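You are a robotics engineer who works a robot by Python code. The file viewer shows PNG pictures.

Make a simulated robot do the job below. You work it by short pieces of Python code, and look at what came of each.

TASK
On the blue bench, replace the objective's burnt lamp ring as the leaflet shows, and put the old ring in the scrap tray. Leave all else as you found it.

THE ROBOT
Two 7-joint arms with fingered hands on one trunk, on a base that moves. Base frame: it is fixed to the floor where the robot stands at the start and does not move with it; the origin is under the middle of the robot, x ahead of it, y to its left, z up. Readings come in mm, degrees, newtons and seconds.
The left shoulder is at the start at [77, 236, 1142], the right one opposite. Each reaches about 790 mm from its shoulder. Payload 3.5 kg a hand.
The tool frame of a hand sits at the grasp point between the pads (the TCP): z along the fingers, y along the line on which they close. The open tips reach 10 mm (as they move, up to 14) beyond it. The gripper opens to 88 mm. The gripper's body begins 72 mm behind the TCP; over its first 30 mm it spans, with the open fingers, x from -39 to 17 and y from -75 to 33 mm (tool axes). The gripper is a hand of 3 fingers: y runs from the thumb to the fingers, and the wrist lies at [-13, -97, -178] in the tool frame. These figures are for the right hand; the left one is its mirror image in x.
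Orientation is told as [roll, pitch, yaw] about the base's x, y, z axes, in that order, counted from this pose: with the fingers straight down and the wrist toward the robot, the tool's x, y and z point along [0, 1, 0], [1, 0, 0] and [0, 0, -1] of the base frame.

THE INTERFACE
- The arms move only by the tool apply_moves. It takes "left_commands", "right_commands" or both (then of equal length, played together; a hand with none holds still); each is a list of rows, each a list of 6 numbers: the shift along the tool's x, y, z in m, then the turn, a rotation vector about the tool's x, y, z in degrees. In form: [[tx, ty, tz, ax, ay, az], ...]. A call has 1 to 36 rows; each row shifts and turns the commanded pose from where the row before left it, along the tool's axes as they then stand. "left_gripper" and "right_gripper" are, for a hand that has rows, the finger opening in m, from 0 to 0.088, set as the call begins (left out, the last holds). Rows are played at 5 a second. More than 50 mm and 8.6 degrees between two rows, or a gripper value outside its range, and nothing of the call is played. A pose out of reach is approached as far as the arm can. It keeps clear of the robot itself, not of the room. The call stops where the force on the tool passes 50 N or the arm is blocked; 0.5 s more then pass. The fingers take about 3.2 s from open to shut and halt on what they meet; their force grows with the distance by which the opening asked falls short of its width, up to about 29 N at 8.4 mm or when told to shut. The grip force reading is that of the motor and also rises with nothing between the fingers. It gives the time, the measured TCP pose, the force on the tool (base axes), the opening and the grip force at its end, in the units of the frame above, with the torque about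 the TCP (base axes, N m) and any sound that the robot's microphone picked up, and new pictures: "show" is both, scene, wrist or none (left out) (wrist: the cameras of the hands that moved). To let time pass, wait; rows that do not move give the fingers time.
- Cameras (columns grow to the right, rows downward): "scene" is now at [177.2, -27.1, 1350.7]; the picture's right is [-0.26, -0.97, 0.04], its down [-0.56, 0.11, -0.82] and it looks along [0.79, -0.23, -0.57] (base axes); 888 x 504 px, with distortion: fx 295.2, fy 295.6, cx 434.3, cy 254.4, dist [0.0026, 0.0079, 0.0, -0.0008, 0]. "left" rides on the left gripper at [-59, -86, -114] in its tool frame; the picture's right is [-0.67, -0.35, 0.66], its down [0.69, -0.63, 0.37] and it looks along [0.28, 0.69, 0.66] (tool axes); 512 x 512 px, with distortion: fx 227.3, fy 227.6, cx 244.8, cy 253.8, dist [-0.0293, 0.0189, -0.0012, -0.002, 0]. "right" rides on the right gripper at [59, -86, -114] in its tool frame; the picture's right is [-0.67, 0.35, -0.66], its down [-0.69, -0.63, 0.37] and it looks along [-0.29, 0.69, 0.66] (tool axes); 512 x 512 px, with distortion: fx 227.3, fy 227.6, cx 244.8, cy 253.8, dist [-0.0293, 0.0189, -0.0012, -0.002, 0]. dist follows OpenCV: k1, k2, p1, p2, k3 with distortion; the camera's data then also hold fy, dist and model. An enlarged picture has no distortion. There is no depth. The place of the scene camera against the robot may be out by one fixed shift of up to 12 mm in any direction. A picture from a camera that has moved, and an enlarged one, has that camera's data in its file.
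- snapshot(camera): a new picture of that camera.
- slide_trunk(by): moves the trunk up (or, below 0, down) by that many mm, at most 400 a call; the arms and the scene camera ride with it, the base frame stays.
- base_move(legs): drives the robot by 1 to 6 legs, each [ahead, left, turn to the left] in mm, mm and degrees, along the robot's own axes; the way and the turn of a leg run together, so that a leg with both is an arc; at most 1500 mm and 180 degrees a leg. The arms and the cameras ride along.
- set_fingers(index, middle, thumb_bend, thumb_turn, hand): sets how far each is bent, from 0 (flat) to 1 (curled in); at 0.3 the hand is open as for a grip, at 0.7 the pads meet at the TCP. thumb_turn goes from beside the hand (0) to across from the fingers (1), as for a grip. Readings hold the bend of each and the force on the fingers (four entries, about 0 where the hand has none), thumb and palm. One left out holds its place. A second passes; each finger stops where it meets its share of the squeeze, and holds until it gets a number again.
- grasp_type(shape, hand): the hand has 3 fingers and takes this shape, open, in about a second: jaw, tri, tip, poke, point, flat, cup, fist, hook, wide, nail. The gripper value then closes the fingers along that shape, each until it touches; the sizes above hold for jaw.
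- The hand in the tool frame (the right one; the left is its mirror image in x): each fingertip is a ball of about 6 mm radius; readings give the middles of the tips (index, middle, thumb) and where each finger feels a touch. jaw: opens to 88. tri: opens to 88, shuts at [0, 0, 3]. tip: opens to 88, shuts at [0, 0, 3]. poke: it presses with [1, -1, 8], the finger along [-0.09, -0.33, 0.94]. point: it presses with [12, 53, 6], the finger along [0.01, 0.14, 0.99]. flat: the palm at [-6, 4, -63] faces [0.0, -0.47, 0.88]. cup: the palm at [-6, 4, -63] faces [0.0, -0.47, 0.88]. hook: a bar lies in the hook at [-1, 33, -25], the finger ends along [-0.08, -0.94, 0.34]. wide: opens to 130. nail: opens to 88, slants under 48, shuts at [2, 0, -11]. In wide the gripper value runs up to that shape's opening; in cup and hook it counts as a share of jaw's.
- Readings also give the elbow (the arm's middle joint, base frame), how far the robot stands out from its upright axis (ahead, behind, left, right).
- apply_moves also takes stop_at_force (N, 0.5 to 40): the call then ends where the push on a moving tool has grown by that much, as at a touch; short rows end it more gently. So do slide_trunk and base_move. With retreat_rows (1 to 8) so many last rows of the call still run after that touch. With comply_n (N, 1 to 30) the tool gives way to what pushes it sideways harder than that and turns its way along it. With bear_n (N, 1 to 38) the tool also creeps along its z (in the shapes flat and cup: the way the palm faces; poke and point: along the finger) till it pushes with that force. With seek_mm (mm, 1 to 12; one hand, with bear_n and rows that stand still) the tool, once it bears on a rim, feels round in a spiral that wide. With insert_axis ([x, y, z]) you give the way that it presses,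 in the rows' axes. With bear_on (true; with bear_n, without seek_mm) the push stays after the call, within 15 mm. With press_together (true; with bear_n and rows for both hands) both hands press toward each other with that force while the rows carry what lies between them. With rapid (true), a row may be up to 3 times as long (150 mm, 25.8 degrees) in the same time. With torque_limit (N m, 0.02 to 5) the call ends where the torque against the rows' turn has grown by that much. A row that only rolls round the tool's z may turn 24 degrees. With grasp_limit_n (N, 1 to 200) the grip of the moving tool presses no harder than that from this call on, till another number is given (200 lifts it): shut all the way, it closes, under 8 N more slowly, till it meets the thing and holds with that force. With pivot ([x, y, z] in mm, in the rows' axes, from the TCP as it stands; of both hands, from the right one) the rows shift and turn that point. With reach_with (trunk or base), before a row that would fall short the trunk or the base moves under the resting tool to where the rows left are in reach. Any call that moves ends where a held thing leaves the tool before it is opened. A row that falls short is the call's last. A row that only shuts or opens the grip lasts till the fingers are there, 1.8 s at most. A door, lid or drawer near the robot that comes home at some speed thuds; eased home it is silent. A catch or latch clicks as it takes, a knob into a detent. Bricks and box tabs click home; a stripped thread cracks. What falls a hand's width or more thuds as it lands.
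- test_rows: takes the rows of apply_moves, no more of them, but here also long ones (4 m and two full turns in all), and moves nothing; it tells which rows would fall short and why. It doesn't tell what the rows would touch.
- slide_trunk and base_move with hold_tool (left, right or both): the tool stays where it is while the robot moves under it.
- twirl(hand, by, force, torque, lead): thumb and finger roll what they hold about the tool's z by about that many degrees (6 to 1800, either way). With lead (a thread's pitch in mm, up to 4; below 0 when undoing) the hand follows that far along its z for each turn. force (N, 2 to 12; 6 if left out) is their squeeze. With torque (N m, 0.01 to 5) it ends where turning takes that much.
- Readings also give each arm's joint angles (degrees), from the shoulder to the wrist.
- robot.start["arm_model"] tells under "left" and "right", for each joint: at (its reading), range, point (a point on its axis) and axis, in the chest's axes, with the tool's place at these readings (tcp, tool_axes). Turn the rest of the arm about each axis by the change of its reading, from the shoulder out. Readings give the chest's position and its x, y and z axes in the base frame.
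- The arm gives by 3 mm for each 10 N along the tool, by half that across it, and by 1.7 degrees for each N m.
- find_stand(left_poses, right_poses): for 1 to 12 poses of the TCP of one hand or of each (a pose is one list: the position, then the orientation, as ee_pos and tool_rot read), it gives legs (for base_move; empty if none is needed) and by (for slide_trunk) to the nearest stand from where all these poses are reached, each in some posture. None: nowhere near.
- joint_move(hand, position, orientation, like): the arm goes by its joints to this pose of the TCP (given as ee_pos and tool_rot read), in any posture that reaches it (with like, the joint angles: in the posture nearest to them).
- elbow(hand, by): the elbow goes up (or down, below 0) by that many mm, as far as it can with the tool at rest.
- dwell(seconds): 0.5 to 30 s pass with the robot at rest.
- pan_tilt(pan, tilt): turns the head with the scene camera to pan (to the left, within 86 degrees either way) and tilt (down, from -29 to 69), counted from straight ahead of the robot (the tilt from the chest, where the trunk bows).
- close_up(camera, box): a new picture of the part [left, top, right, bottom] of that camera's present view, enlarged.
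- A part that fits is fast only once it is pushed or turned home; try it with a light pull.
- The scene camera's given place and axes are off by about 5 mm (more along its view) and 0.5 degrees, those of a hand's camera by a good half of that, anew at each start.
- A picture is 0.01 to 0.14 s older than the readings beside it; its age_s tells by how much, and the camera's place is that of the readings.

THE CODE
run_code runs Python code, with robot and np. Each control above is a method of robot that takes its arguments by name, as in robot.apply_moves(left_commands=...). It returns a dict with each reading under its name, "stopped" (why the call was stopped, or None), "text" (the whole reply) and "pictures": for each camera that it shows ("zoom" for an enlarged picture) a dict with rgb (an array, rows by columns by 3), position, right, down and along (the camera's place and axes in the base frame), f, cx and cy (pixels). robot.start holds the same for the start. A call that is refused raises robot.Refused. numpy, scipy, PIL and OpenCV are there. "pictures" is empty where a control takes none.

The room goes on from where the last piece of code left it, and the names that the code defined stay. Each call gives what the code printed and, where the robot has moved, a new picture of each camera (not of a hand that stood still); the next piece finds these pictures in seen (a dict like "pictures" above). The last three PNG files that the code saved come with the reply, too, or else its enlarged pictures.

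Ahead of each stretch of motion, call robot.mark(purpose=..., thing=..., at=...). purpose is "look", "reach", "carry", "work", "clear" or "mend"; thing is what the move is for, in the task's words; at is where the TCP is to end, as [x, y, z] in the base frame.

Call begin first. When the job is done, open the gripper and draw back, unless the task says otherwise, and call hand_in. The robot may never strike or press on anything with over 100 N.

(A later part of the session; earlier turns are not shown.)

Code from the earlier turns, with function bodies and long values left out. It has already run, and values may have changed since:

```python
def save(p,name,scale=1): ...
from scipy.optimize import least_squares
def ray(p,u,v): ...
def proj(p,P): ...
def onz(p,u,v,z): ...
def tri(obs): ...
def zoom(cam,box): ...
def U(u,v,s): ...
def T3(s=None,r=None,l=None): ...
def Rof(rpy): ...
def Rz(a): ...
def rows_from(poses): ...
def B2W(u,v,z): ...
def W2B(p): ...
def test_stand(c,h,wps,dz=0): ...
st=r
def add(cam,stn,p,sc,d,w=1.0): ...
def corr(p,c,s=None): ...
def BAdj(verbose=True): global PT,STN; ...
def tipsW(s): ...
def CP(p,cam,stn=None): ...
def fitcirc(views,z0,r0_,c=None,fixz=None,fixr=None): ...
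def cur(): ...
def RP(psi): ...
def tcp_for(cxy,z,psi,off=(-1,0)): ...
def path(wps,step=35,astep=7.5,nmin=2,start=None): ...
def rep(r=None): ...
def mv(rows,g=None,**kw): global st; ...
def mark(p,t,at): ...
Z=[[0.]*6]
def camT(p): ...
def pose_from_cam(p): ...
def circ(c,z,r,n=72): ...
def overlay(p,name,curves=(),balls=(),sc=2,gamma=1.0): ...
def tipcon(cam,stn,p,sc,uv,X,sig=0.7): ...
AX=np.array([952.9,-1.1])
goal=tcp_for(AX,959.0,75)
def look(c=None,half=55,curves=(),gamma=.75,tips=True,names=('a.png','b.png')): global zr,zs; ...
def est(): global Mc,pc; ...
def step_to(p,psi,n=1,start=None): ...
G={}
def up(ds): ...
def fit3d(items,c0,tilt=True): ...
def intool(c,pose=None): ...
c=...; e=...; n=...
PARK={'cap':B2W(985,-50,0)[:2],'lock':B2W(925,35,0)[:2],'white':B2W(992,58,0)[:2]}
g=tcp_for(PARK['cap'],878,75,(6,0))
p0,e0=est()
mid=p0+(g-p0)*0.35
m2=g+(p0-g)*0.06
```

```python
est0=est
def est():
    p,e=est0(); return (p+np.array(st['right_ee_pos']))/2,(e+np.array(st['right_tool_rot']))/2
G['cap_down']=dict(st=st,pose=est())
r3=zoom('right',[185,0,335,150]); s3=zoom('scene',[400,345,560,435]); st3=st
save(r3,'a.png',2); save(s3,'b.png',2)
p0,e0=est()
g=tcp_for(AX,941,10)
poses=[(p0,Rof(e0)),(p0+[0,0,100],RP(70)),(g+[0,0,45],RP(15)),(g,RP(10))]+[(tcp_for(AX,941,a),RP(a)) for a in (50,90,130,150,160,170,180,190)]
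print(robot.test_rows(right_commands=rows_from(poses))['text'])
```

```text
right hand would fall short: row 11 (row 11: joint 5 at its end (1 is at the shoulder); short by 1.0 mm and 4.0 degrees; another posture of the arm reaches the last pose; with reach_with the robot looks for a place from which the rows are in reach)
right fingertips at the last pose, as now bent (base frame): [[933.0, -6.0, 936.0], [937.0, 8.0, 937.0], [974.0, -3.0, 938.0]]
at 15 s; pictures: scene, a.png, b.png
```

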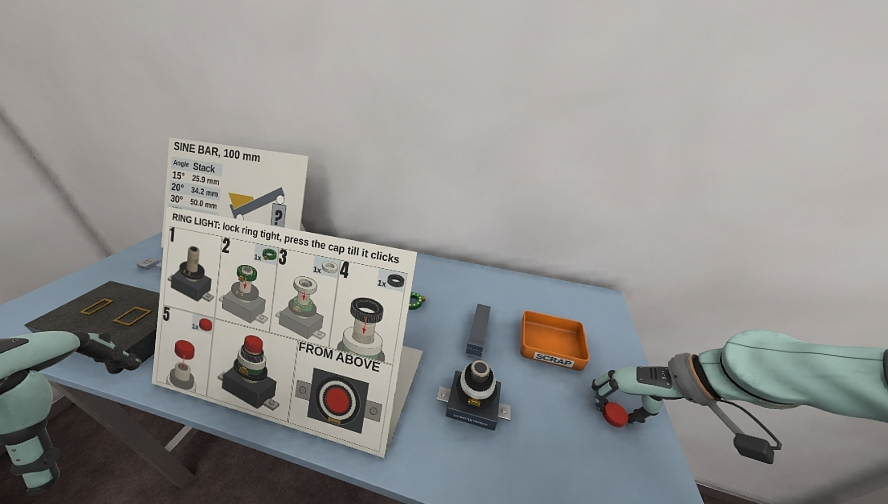

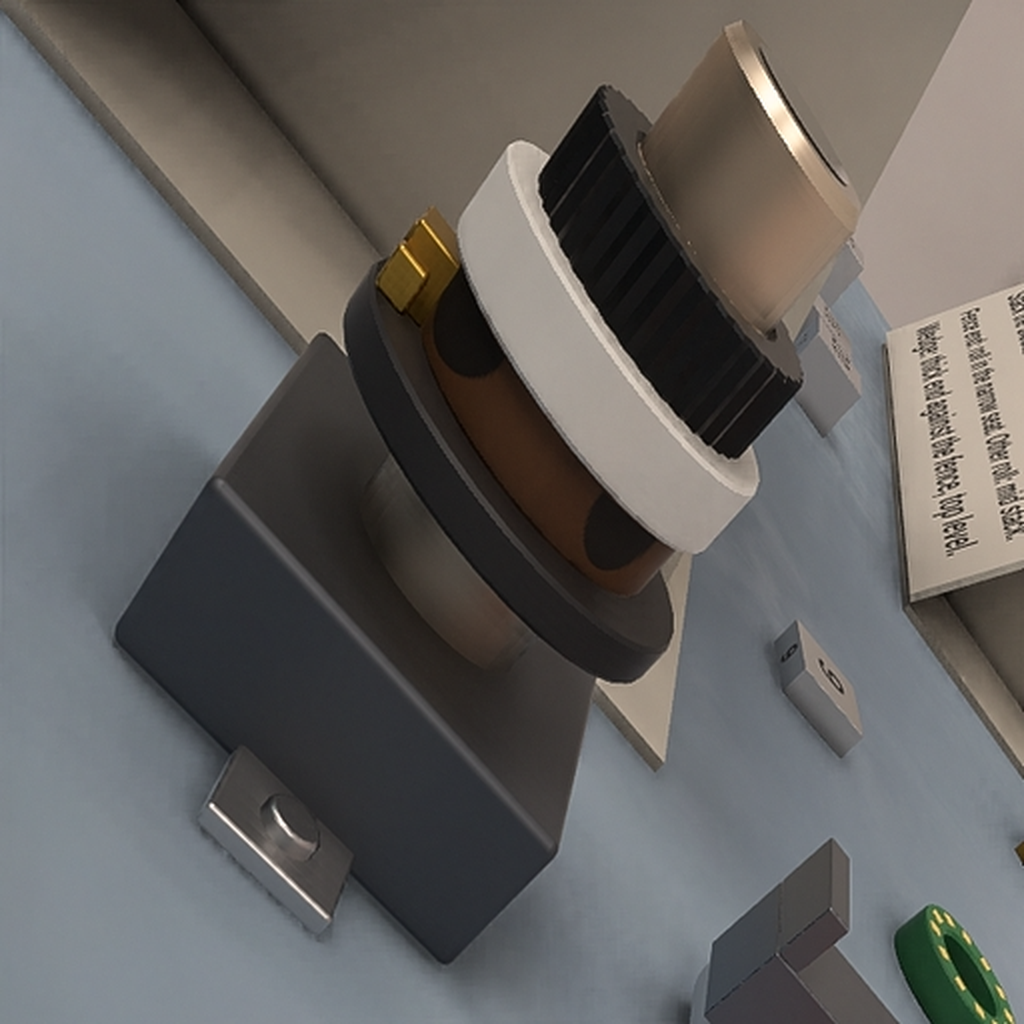

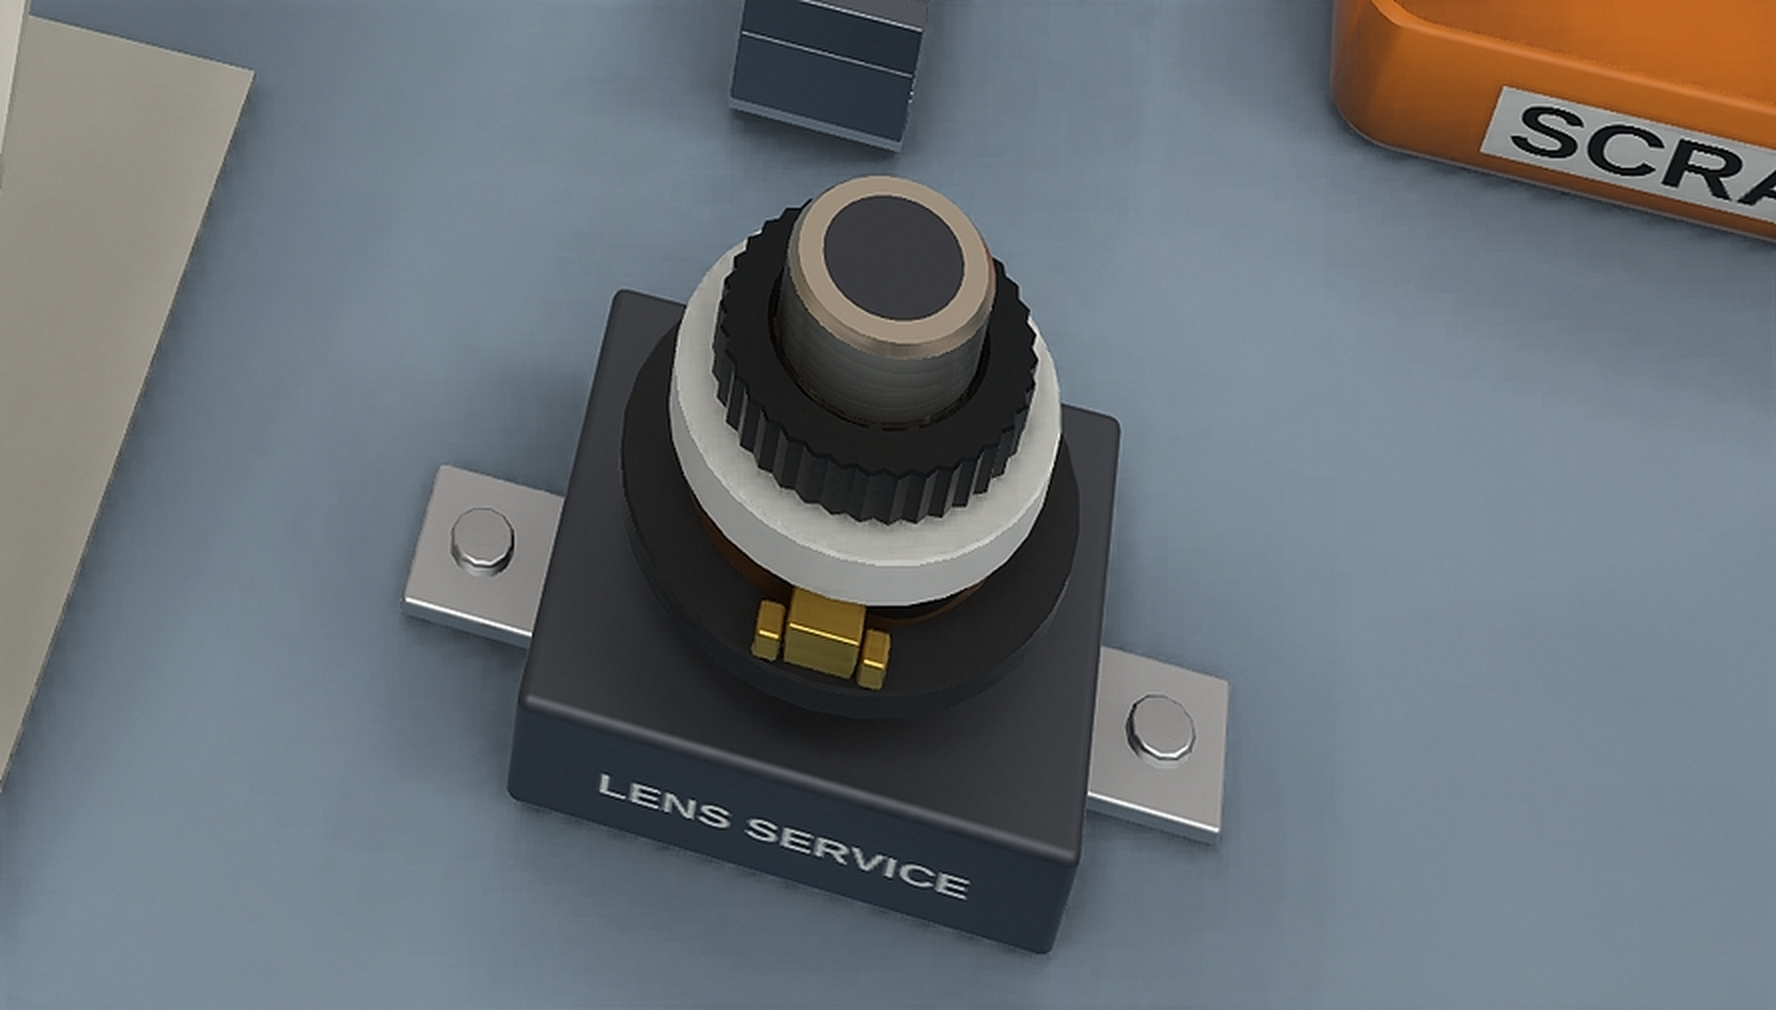

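```python
add('right','r3',r3,2,dict(boltR=(295,823),eRF=(210,802),eRB=(331,921),leaffoot=(665,763),sineFL=(781,882),sineFR=(831,906)) and dict(boltR=(295,823),eRF=(210,802),eRB=(331,921),leaffoot=(665,763)))
add('scene','s3',s3,2,dict(boltR=(1161,727),boltL=(483,537),eLF=(404,598),eLB=(440,465),eRF=(1220,831),eRB=(1230,681),leaffoot=(255,72),labelTL=(1503,86),labelBL=(1480,151)))
BAdj()
AXv=np.mean([PT[k] for k in ('eLB','eLF','eRB','eRF','boltL','boltR')],0); print(AXv,PT['eRF'])
cs3=CP(s3,'scene','s3');cr3=CP(r3,'right','r3')
print('lens',fitcirc([(cs3,2,[(822,250),(840,212),(885,195),(935,213),(965,268),(945,307),(900,321),(850,302)]),(cr3,2,[(760,45),(846,186),(790,108)])],961,9))
print('barrel chamfer bottom',fitcirc([(cs3,2,[(785,262),(810,322),(860,352),(905,360),(960,343),(995,295)]),(cr3,2,[(724,27),(745,90),(790,165),(853,232)])],959,14,AXv[:2]))
print('barrel top',fitcirc([(cs3,2,[(799,245),(820,305),(900,343),(960,322),(990,270),(950,202),(880,177),(825,195)])],961,12,AXv[:2]))
print('lock top',fitcirc([(cs3,2,[(720,325),(778,441),(843,473),(898,478),(998,441),(1036,341)]),(cr3,2,[(604,87),(640,178),(700,270),(760,345),(800,383)])],943,22,AXv[:2]))
print('white top',fitcirc([(cs3,2,[(676,370),(703,471),(778,541),(878,565),(958,549),(1028,493),(1060,401)]),(cr3,2,[(506,160),(540,265),(620,385),(700,470),(750,498)])],931,27))
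print('white bot',fitcirc([(cs3,2,[(758,566),(828,598),(888,605),(958,591)]),(cr3,2,[(458,240),(495,335),(570,445),(650,530),(695,553)])],920,27))
print('old bot',fitcirc([(cr3,2,[(424,345),(450,415),(520,510),(590,580),(630,596)])],910,23.6,AXv[:2],fixr=23.6))
AX=np.array([952.3,-0.9])
mark('clear','red cap',p0+[0,0,60])
mv(Z*2,g=62)
p0,e0=est(); g=tcp_for(AX,972,15)
mark('reach','lock ring',tcp_for(AX,941,15))
m1=p0+[0,8,45]; m2=p0+(g-p0)*0.68; m2[2]=995
mv(path([(m1,73),(m2,35),(g+[0,-4,14],17),(g,15)],step=42,start=(p0,e0))); print(est(),g)
look(np.r_[AX,950])
```

```text
cost 54.266567214748775 odo [-2.94 -2.31 -0.01]
scene [ 2.17 -4.73 11.97  0.14 -0.11  0.01]
right [ 2.03  2.85  0.52 -0.21 -0.14 -0.21]
left [-1.85  0.14 -1.14 -0.03  0.09 -0.04]
l0 [ 0.    0.02  0.03 -0.    0.    0.  ] max 2.4
r0 [ 0.1  -0.04  0.05  0.02 -0.01 -0.02] max 2.7
r1 [ 0.17 -0.04 -0.2  -0.01 -0.03 -0.02] max 2.0
r2 [-0.41 -0.23  0.22 -0.03  0.02  0.03] max 1.8
r3 [ 0.18  0.02 -0.05 -0.01 -0.    0.01] max 1.9
s0 [-0.07  0.04 -0.08 -0.    0.03  0.01] max 2.1
s1 [ 0.12  0.05 -0.01  0.   -0.02  0.01] max 1.2
s2 [-0.   -0.08  0.05  0.01 -0.01 -0.01] max 1.0
s3 [-0.02  0.02  0.04  0.   -0.01 -0.01] max 0.9
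[952.98  -1.05 864.44] [929.47 -58.94 863.54]
lens (array([952.51,  -0.91]), np.float64(960.4), np.float64(9.54), 0.4)
barrel chamfer bottom (array([952.98,  -1.05]), np.float64(957.78), np.float64(14.62), 0.85)
barrel top (array([952.98,  -1.05]), np.float64(959.3), np.float64(12.71), 0.58)
lock top (array([952.98,  -1.05]), np.float64(944.59), np.float64(22.44), 1.51)
white top (array([952.75,  -0.31]), np.float64(930.35), np.float64(26.66), 1.43)
white bot (array([952.72,  -0.54]), np.float64(921.18), np.float64(26.76), 0.36)
old bot (array([952.98,  -1.05]), np.float64(910.16), 23.6, 1.11)
t 16.9 stopped: None
 pos [953.8, -234.9, 869.4] rot [0.0, 0.0, 63.2] F [-0.4, 0.1, 0.8] T [0.02, -0.01, -0.02]
 w 61.5 g 0.1 ff [0.1, 0.3, 0.0, 0.1, 0.0, 0.0] tips [[4.7, 37.0, 3.1], [-9.1, 36.7, 3.2], [-0.6, -38.1, 1.5]]
 q [64.2, 115.7, -92.8, 121.5, 144.4, -24.5, -58.4] elbowB [ 802. -280. 1234.] chest [508.4, 41.2, 1135.5]
   left_mean force : [0.24, 0.19, 0.04]
   right_mean force : [-0.07, -0.21, 0.46]
   right joints allow a turn about the tool's z of : [10.0, -230.0]
t 19.5 stopped: None
 pos [953.1, 1.7, 971.6] rot [-0.1, -0.1, 3.8] F [0.2, 0.2, -0.9] T [-0.01, 0.01, 0.03]
 w 62.0 g 0.1 ff [0.0, 0.0, 0.0, 0.0, 0.1, 0.0] tips [[4.7, 37.0, 3.1], [-9.1, 36.7, 3.2], [-0.6, -38.1, 1.5]]
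 q [80.4, 69.1, -64.2, 139.5, 96.2, -119.4, 141.7] elbowB [ 948. -113. 1154.] chest [508.9, 44.0, 1136.5]
   right joints allow a turn about the tool's z of : [20.0, -150.0]
(array([952.84,   1.37, 971.28]), array([-0.05, -0.09,  3.79])) [952.24   0.1  972.  ]
at 20 s; pictures: scene, right, a.png, b.png
```

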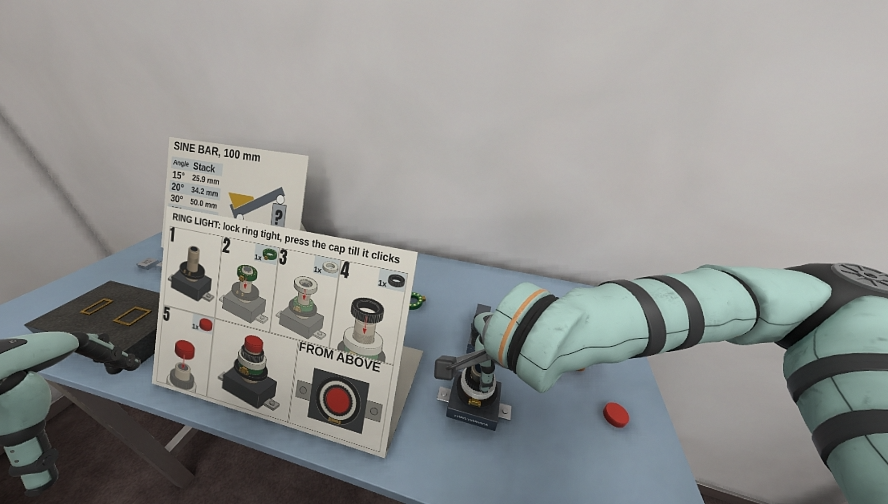

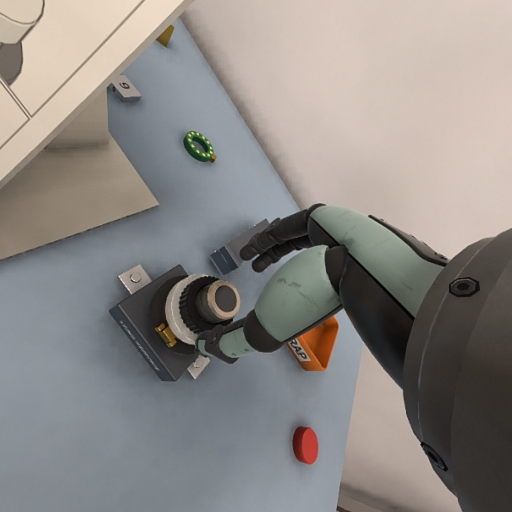

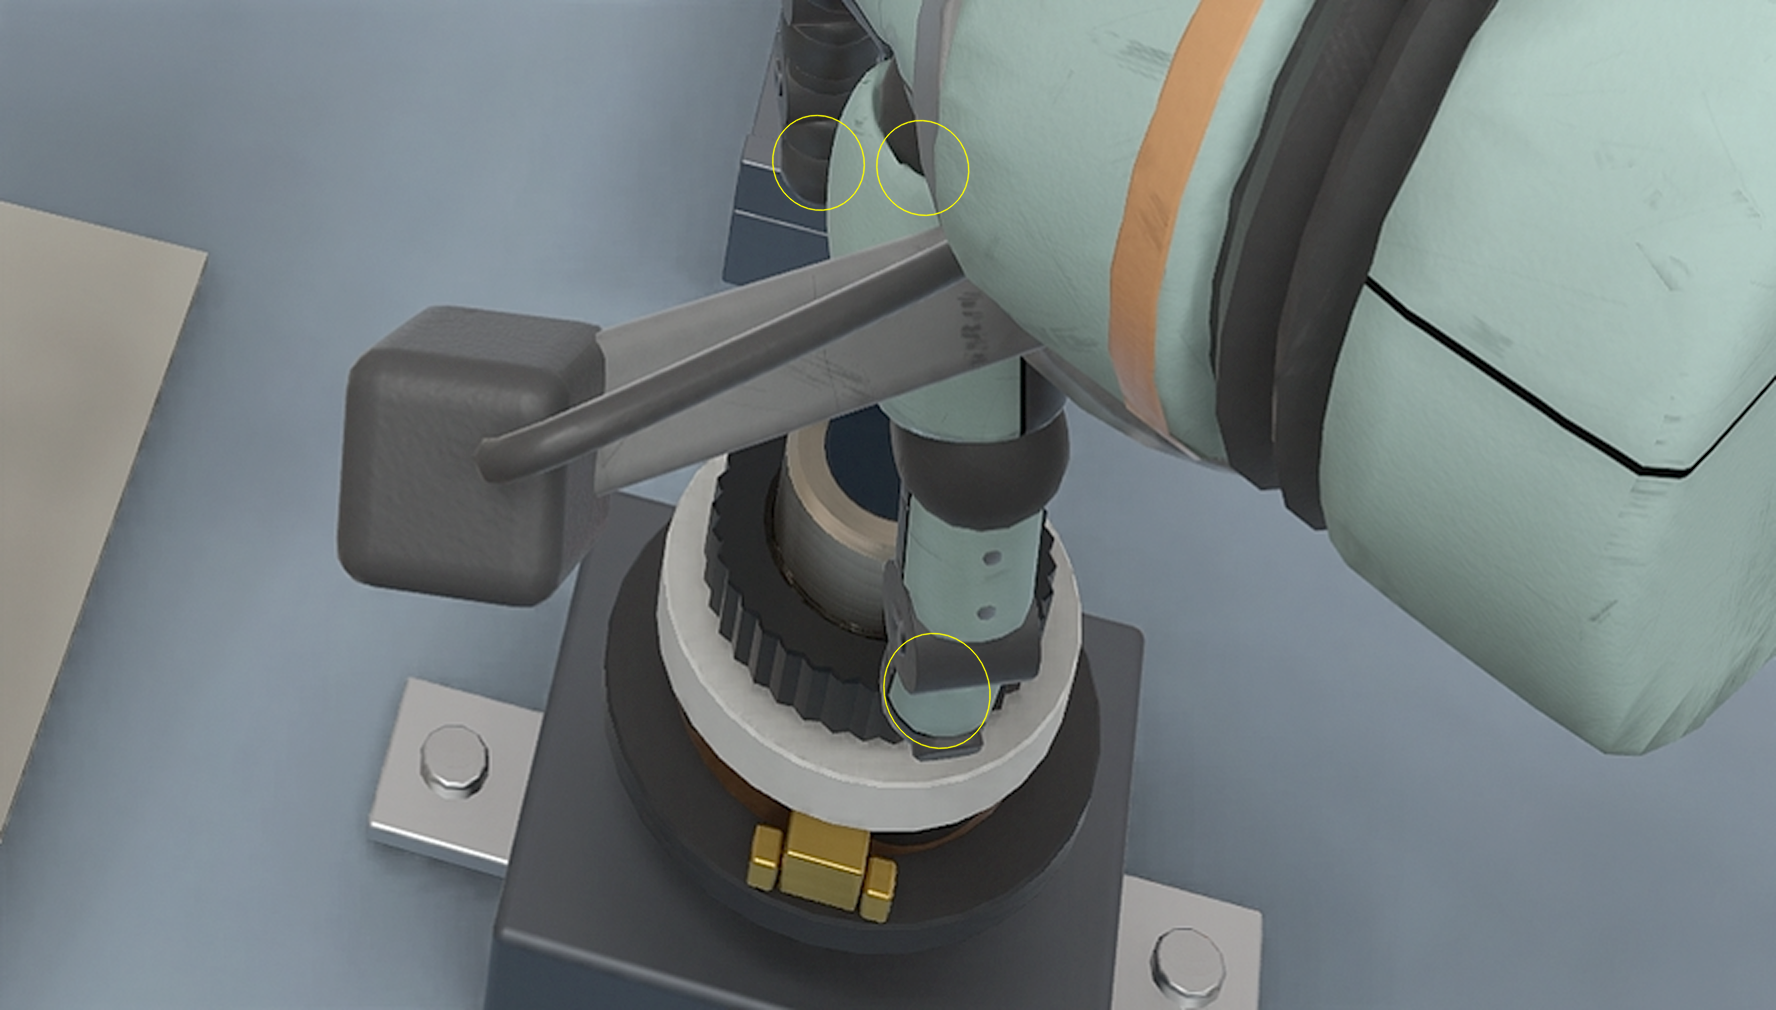

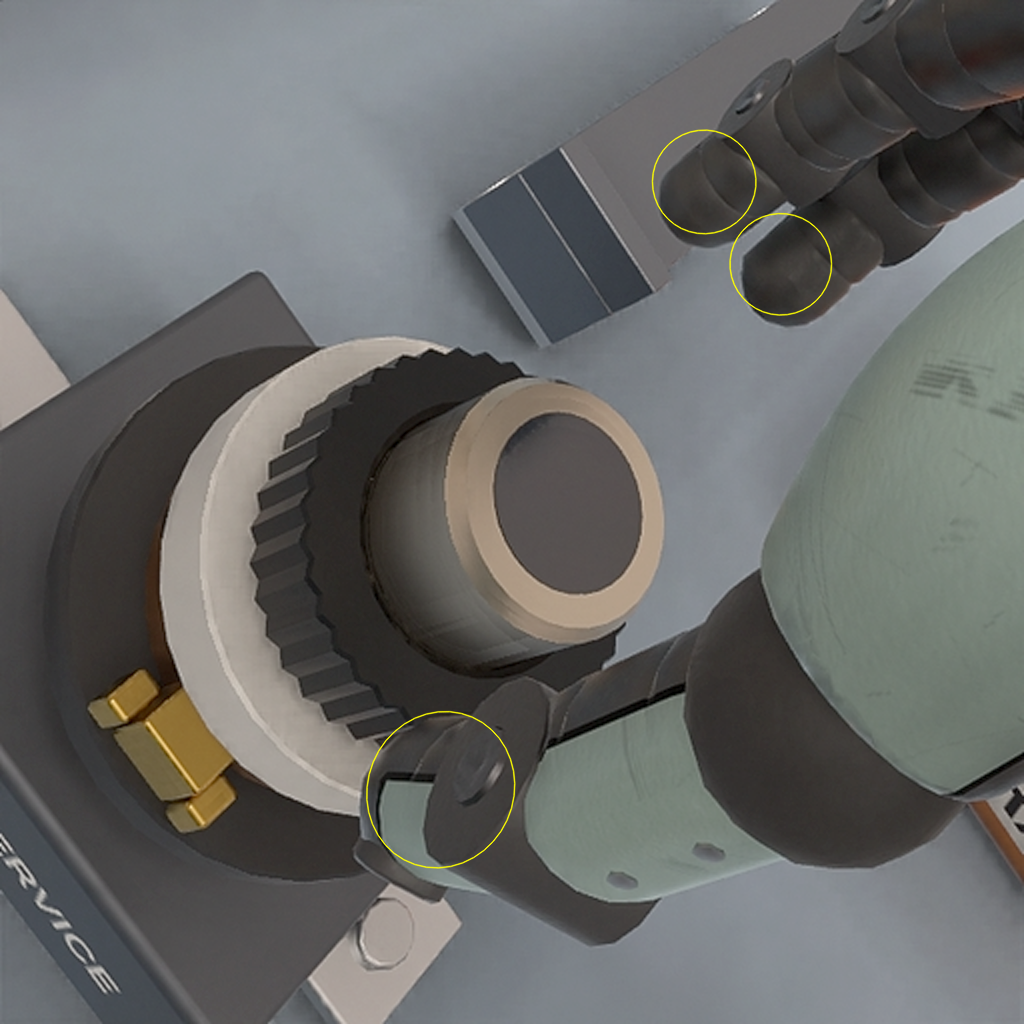

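```python
c,z,r_,e=fitcirc([(zr,2,[(495,490),(512,435),(557,413),(610,440),(642,520),(625,572),(580,594),(525,562)])],960.4,9.5,fixz=960.4); print(c,r_,e,est0())
ZL=942.0
g=tcp_for((c+AX)/2,ZL,15); print(g)
mark('reach','lock ring',g)
mv(path([(g,15)],step=15,start=est0()),g=58); print(est())
mv(Z*4,g=0,grasp_limit_n=200); print(est())
look(np.r_[AX,940])
```

```text
[951.1  -1.8] 9.34 0.3 (array([952.59,   1.04, 970.95]), array([ 0.01, -0.08,  3.79]))
[951.64  -0.35 942.  ]
t 20.8 stopped: None
 pos [951.4, -0.6, 942.0] rot [-0.1, -0.2, 3.4] F [-0.2, 0.4, 0.2] T [-0.01, 0.03, 0.0]
 w 57.6 g 0.2 ff [0.0, 0.0, 0.0, 0.1, 0.1, 0.0] tips [[5.1, 35.0, 3.0], [-9.4, 34.9, 2.3], [-0.3, -34.9, 2.6]]
 q [76.3, 67.7, -66.4, 139.6, 89.9, -118.6, 142.6] elbowB [ 949. -115. 1138.] chest [508.8, 44.2, 1136.6]
   right joints allow a turn about the tool's z of : [20.0, -170.0]
(array([951.72,  -0.45, 942.51]), array([-0.06, -0.16,  3.35]))
t 22.7 stopped: None
 pos [952.8, -1.5, 942.2] rot [-0.1, -0.2, 3.3] F [-0.2, -1.8, 0.6] T [-0.01, 0.01, -0.03]
 w 30.2 g 28.9 ff [18.1, 8.8, 0.0, 0.0, 28.5, 0.0] tips [[7.1, 23.1, 3.1], [-9.1, 22.8, 2.7], [0.6, -25.1, 2.3]]
 q [76.3, 67.7, -66.4, 139.5, 89.9, -118.6, 142.7] elbowB [ 949. -115. 1138.] chest [508.6, 43.7, 1136.6]
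   left_mean force : [0.03, 0.13, -0.07]
   right_mean force : [0.14, -0.67, 0.13]
   right_touch : [[7.1, 21.3, 2.2], [-7.5, 19.8, 3.4], [0.3, -21.2, 2.1]]
   right joints allow a turn about the tool's z of : [20.0, -170.0]
(array([952.4 ,  -1.2 , 942.44]), array([-0.06, -0.16,  3.26]))
at 23 s; pictures: scene, right, a.png, b.png
```

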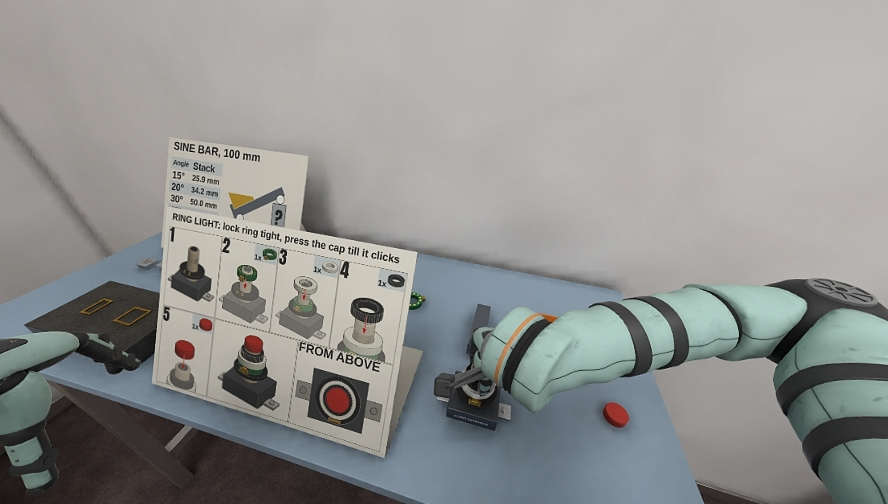

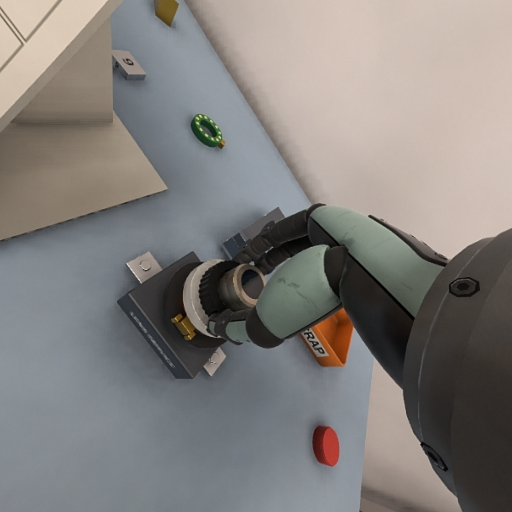

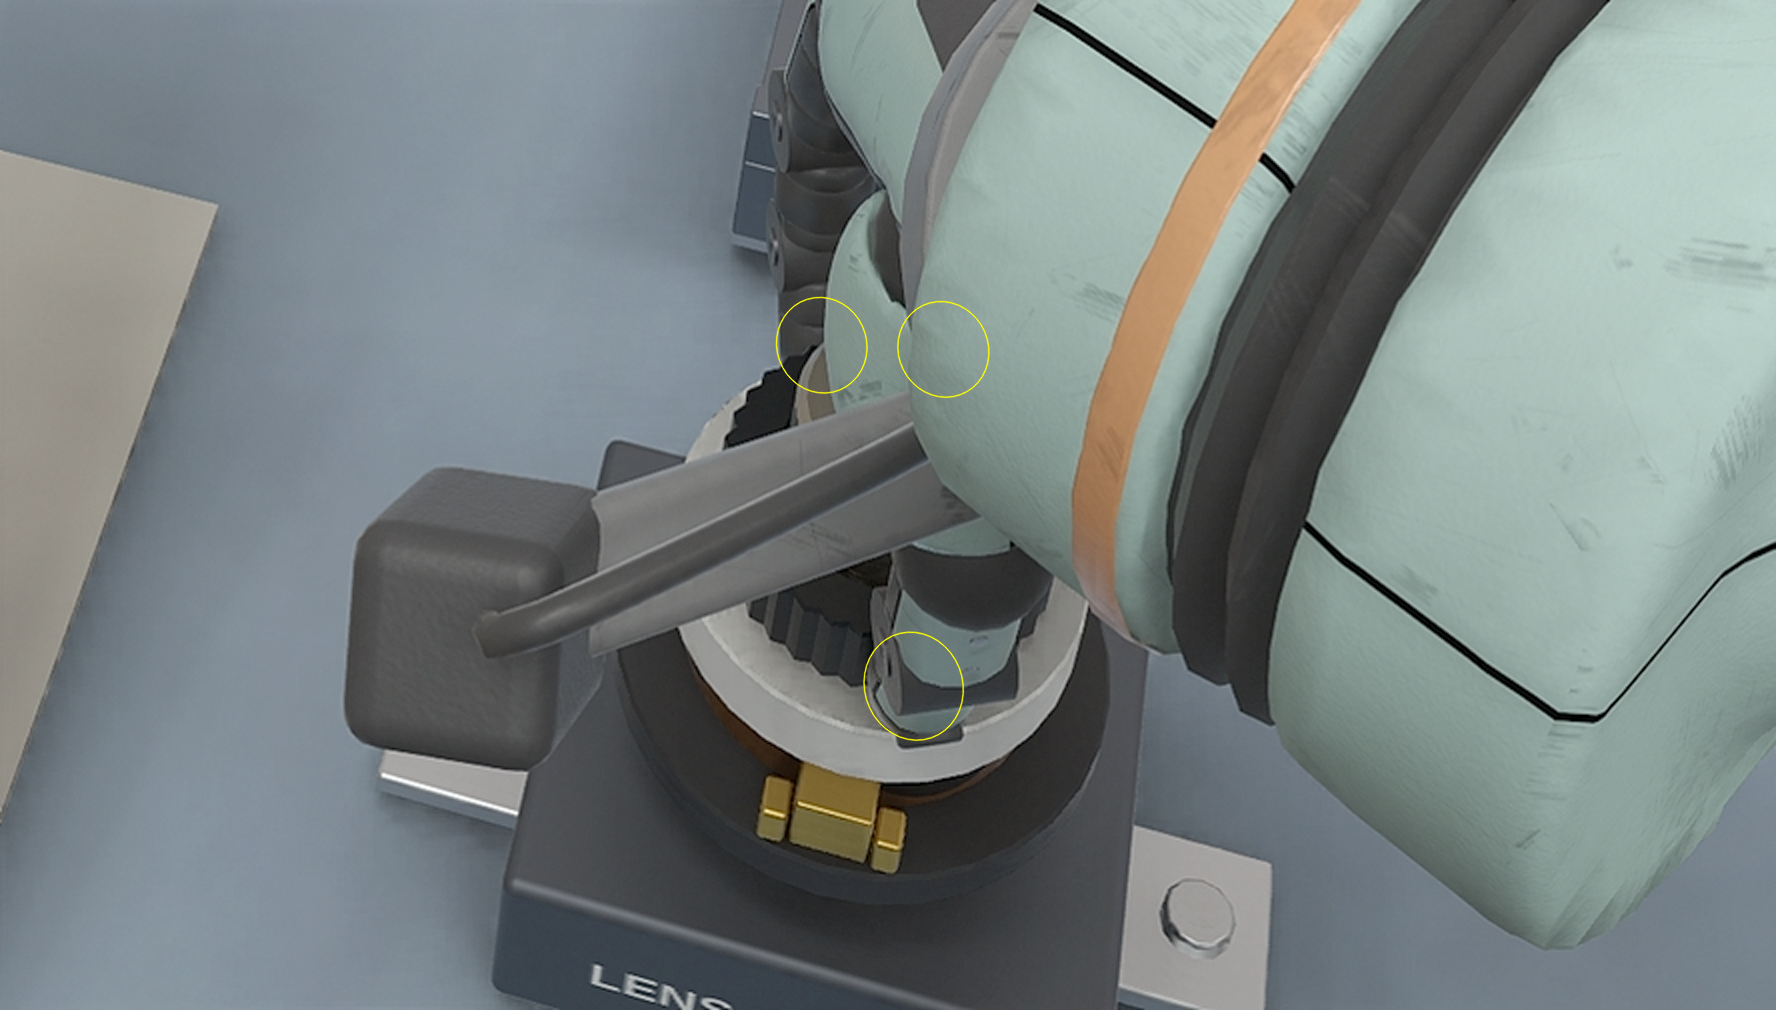

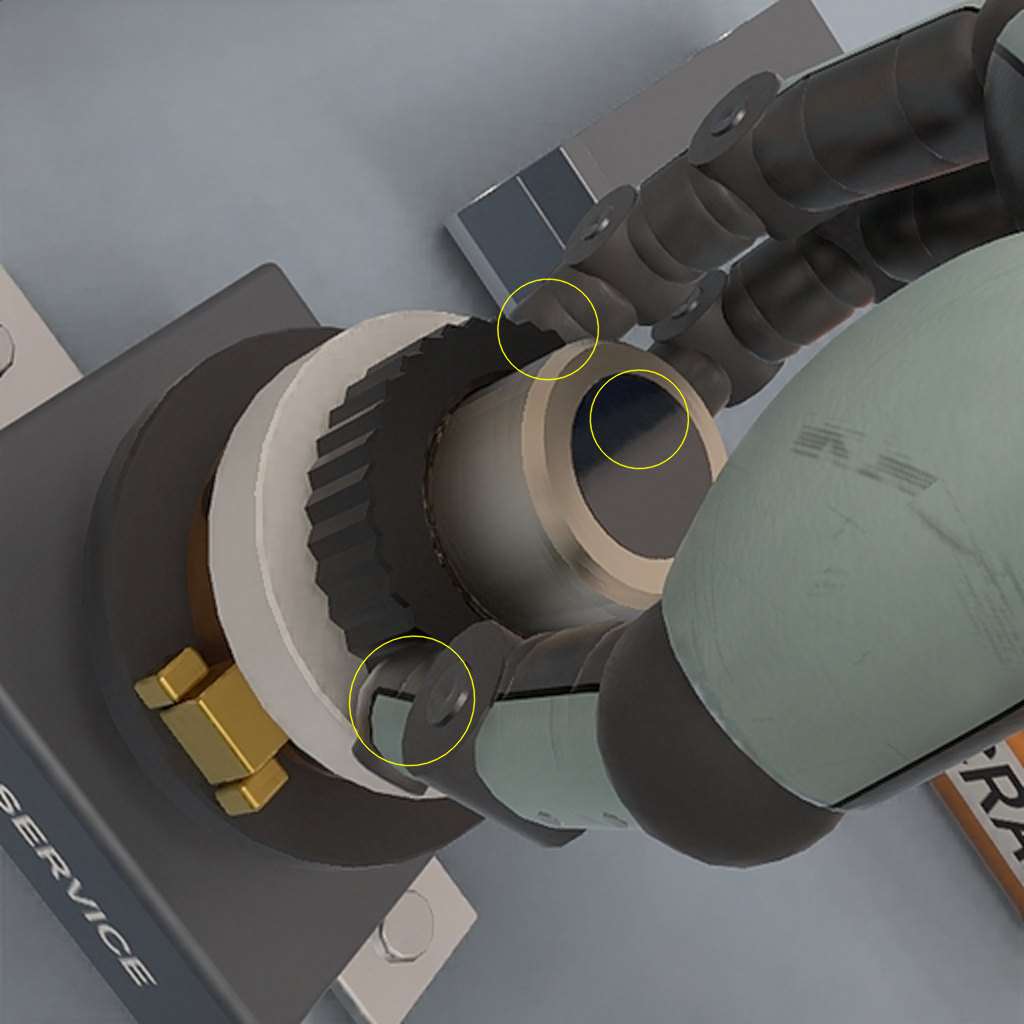

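```python
G['lock0']=dict(st=st,pose=est(),zs=zs,zr=zr)
def turn(deg,rise=0,mx=15,first=(4,8)):
    """deg>0: anticlockwise from above"""
    a=abs(deg); head=list(first); tail=[mx*0.45]
    n=int(np.ceil((a-sum(head)-sum(tail))/mx)); w=np.array(head+[(a-sum(head)-sum(tail))/n]*n+tail)
    return [[0,0,-rise*x/a/1000,0,0,-np.sign(deg)*float(x)] for x in w]
PIV=[-0.7,-0.3,0]
mark('work','lock ring',tcp_for(AX,ZL+.6,170))
mv(turn(155,0.6),pivot=PIV,torque_limit=0.9); print(est())
look(np.r_[AX,940])
```

```text
t 25.7 stopped: None
 pos [952.4, 0.4, 943.5] rot [-0.2, -0.5, 158.3] F [3.3, 6.4, -0.2] T [0.01, -0.05, -0.03]
 w 29.8 g 29.4 ff [18.9, 10.1, 0.0, 0.0, 29.2, 0.0] tips [[6.8, 24.4, 2.7], [-8.2, 22.2, 3.3], [1.6, -25.0, 1.8]]
 q [71.1, 61.3, -55.0, 98.5, 158.0, -113.1, -49.9] elbowB [ 954.  -95. 1103.] chest [510.9, 43.8, 1134.3]
   right_touch : [[5.8, 21.1, 3.3], [-7.6, 19.2, 2.7], [2.3, -21.0, 3.1]]
   right joints allow a turn about the tool's z of : [170.0, -10.0]
(array([951.91,   0.72, 943.66]), array([ -0.08,  -0.49, 158.35]))
at 26 s; pictures: scene, right, a.png, b.png
```

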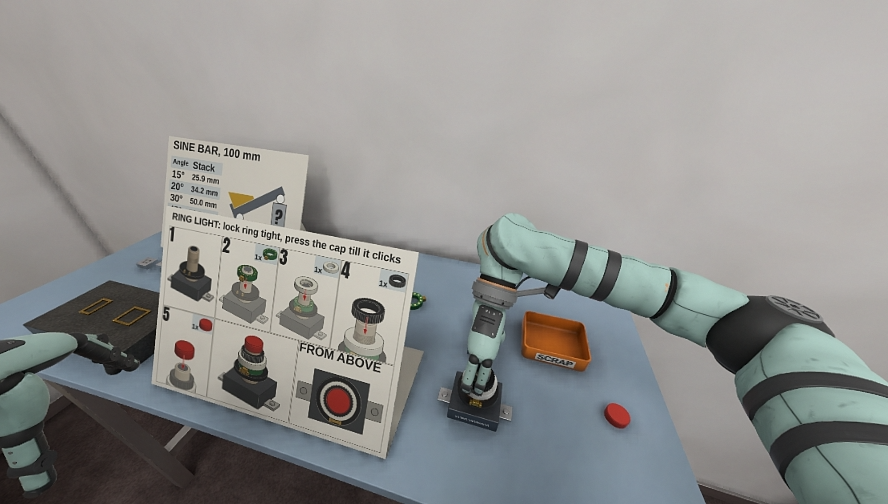

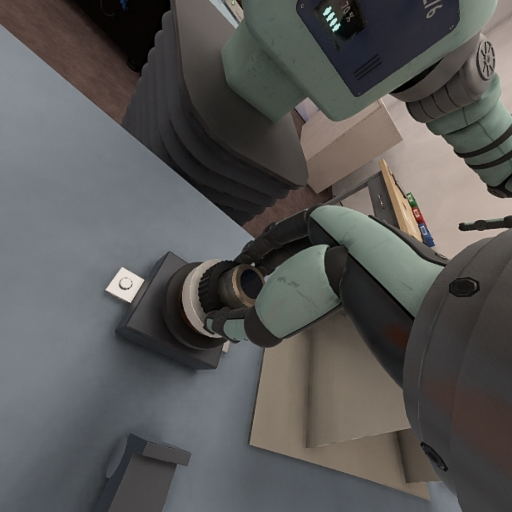

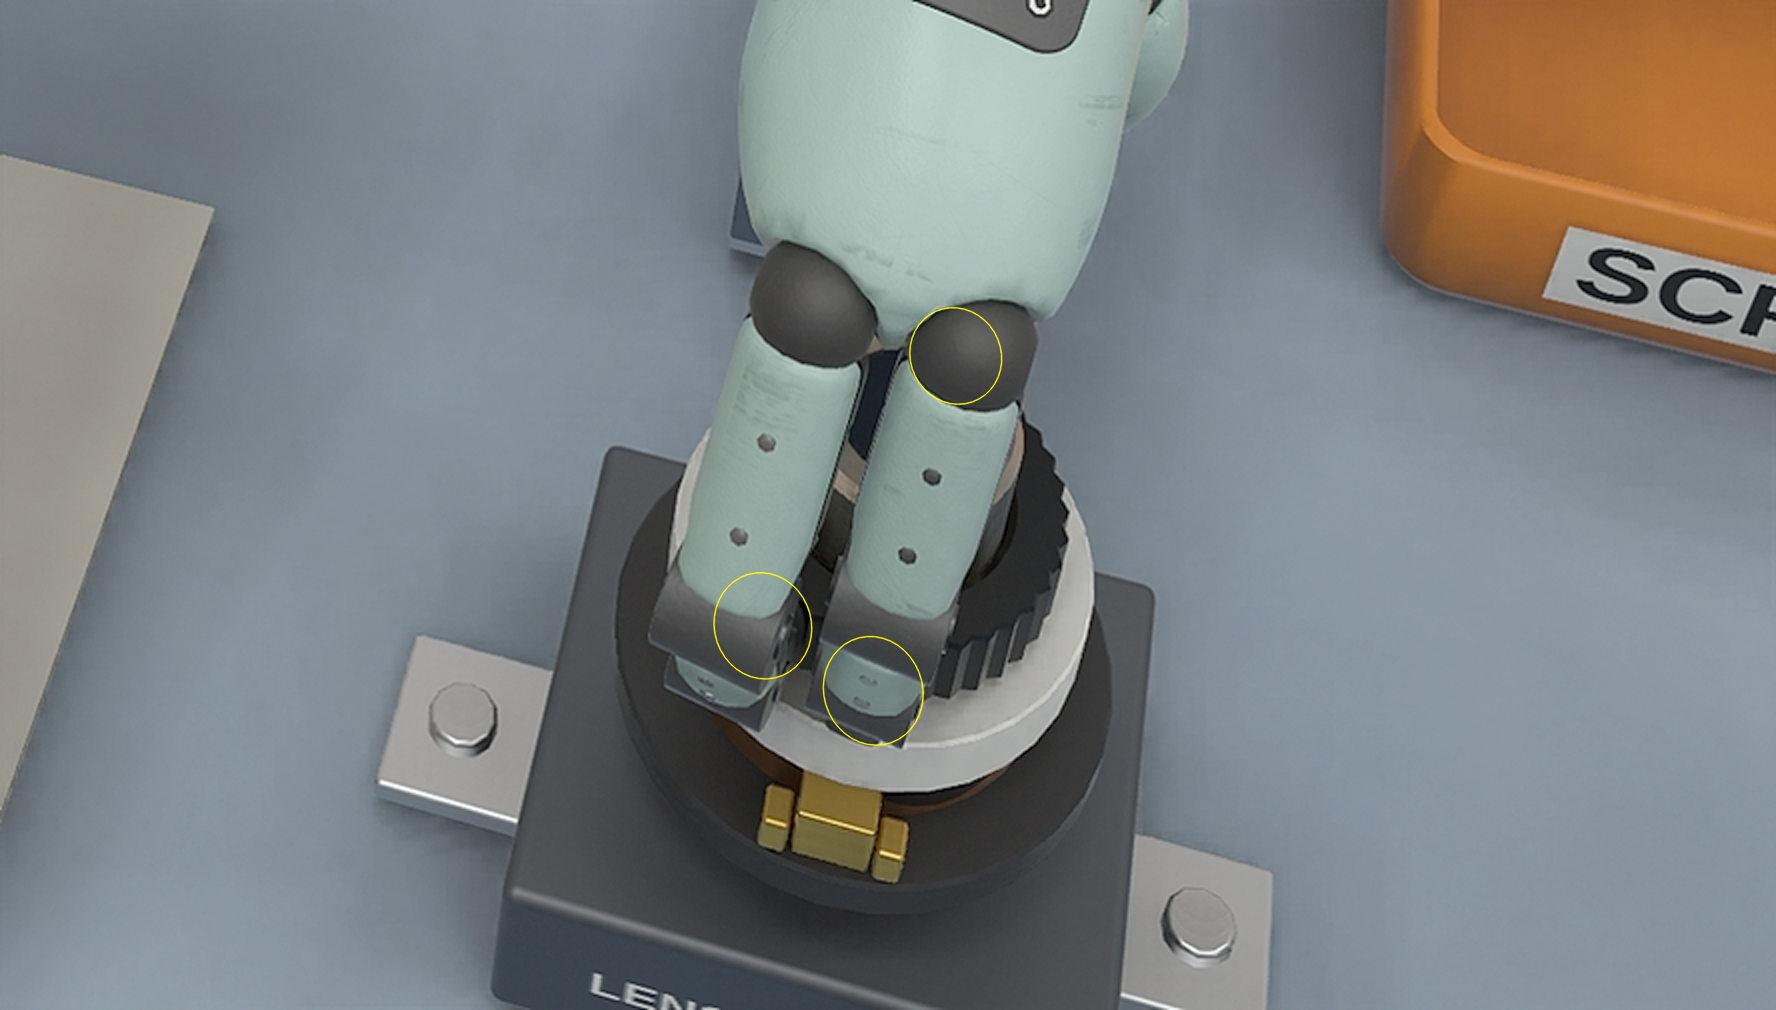

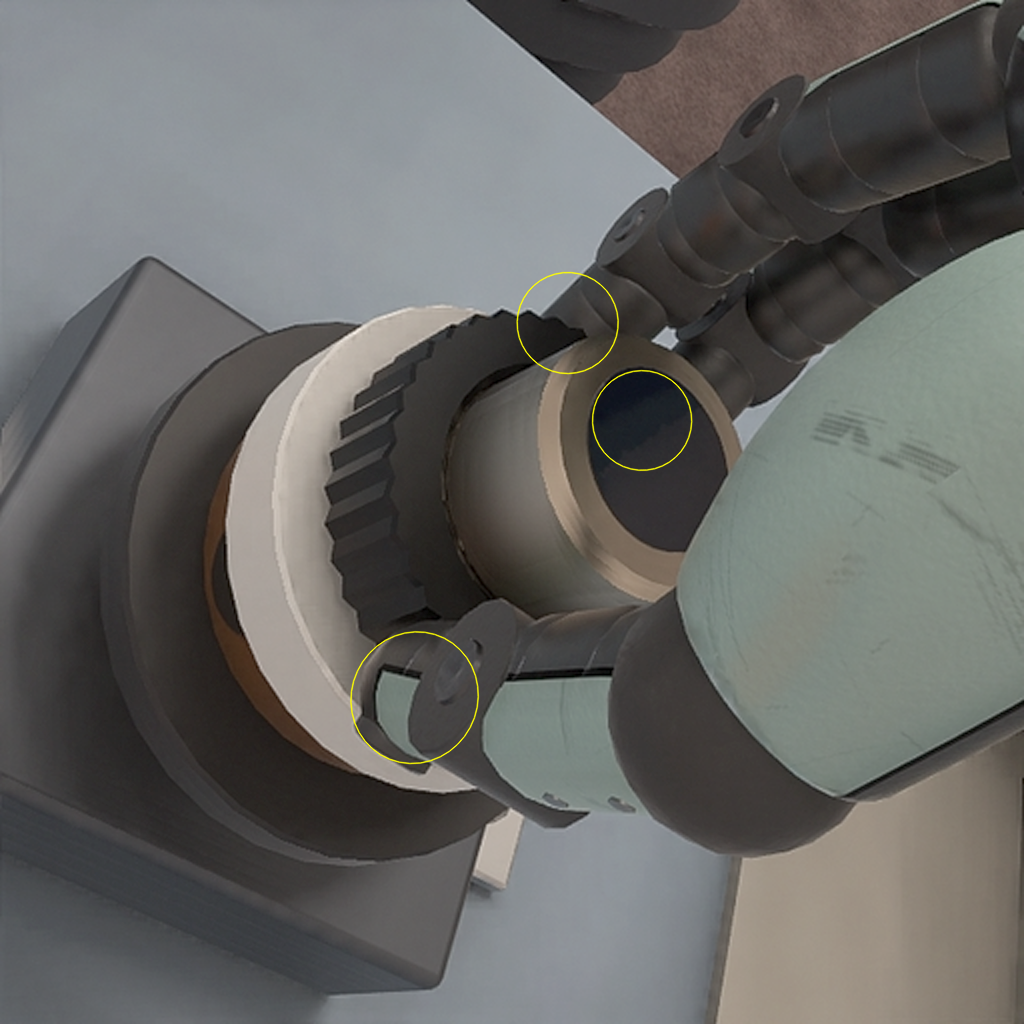

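```python
def undo_stroke(drop,rise=2.2):
    mark('work','lock ring',tcp_for(AX,est()[0][2],170))
    mv(Z,g=54)
    mv(turn(-155,-drop,mx=22,first=(9,)),pivot=PIV)
    assert st['stopped'] is None
    mv(Z,g=0,grasp_limit_n=14)
    mv(turn(155,rise,mx=18,first=(7,))+Z*2,pivot=PIV,torque_limit=0.5); print(est())
undo_stroke(0)
look(np.r_[AX,940])
```

```text
t 27.4 stopped: None
 pos [950.1, -0.0, 943.5] rot [-0.1, -0.5, 158.3] F [0.8, 1.1, -0.5] T [-0.05, -0.01, 0.01]
 w 55.4 g 0.0 ff [0.1, 0.1, 0.0, 0.0, 0.1, 0.0] tips [[5.7, 33.1, 4.2], [-9.4, 33.3, 3.2], [0.9, -34.0, 3.6]]
 q [71.1, 61.1, -55.1, 98.2, 158.1, -113.4, -49.8] elbowB [ 953.  -91. 1109.] chest [509.6, 41.9, 1136.7]
   left_mean force : [0.02, -0.04, -0.03]
   right_mean force : [1.39, 1.36, -0.94]
   right joints allow a turn about the tool's z of : [170.0, -10.0]
t 29.7 stopped: None
 pos [951.1, -1.7, 944.5] rot [0.3, -0.1, 3.4] F [-0.9, 0.1, -0.3] T [0.03, 0.01, -0.02]
 w 55.0 g 0.1 ff [0.1, 0.1, 0.0, 0.1, 0.0, 0.1] tips [[5.7, 33.1, 4.2], [-9.4, 33.3, 3.2], [0.3, -33.8, 2.9]]
 q [77.1, 68.4, -67.1, 139.8, 89.4, -117.1, 142.1] elbowB [ 949. -115. 1139.] chest [509.3, 42.1, 1136.7]
   right joints allow a turn about the tool's z of : [20.0, -160.0]
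t 31.8 stopped: None
 pos [951.1, -1.6, 944.5] rot [0.1, -0.1, 3.6] F [2.6, 1.6, 0.5] T [0.02, -0.02, 0.04]
 w 35.4 g 13.4 ff [10.0, 4.8, 0.0, 0.1, 12.2, 0.0] tips [[5.1, 23.5, 2.9], [-9.5, 21.3, 2.9], [0.0, -26.4, 2.5]]
 q [77.2, 68.3, -67.2, 139.8, 89.5, -117.3, 142.1] elbowB [ 950. -113. 1142.] chest [509.6, 41.9, 1136.8]
   left_mean force : [-0.07, -0.12, -0.11]
   right_mean force : [0.43, 0.05, 0.0]
   right_touch : [[5.2, 20.5, 3.0], [-7.6, 19.1, 2.7], [-0.2, -22.3, 3.3]]
   right joints allow a turn about the tool's z of : [20.0, -170.0]
t 34.3 stopped: None
 pos [951.5, -1.4, 945.1] rot [0.0, -0.1, 158.8] F [0.9, 4.0, -1.7] T [0.03, 0.02, -0.01]
 w 34.7 g 14.0 ff [9.5, 5.8, 0.1, 0.0, 13.5, 0.0] tips [[5.1, 23.5, 2.9], [-10.2, 22.7, 3.9], [0.0, -26.4, 2.5]]
 q [72.0, 61.7, -56.1, 98.6, 158.3, -112.8, -50.5] elbowB [ 954.  -96. 1113.] chest [509.3, 43.8, 1135.8]
   left_mean force : [-0.09, 0.01, 0.14]
   right_mean force : [0.87, 3.45, -1.33]
   right_touch : [[4.3, 21.4, 3.1], [-8.4, 19.6, 2.7], [0.4, -22.4, 3.5]]
   right joints allow a turn about the tool's z of : [170.0, -10.0]
(array([950.86,  -0.87, 944.95]), array([ -0.  ,  -0.1 , 158.85]))
at 34 s; pictures: scene, right, a.png, b.png
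```

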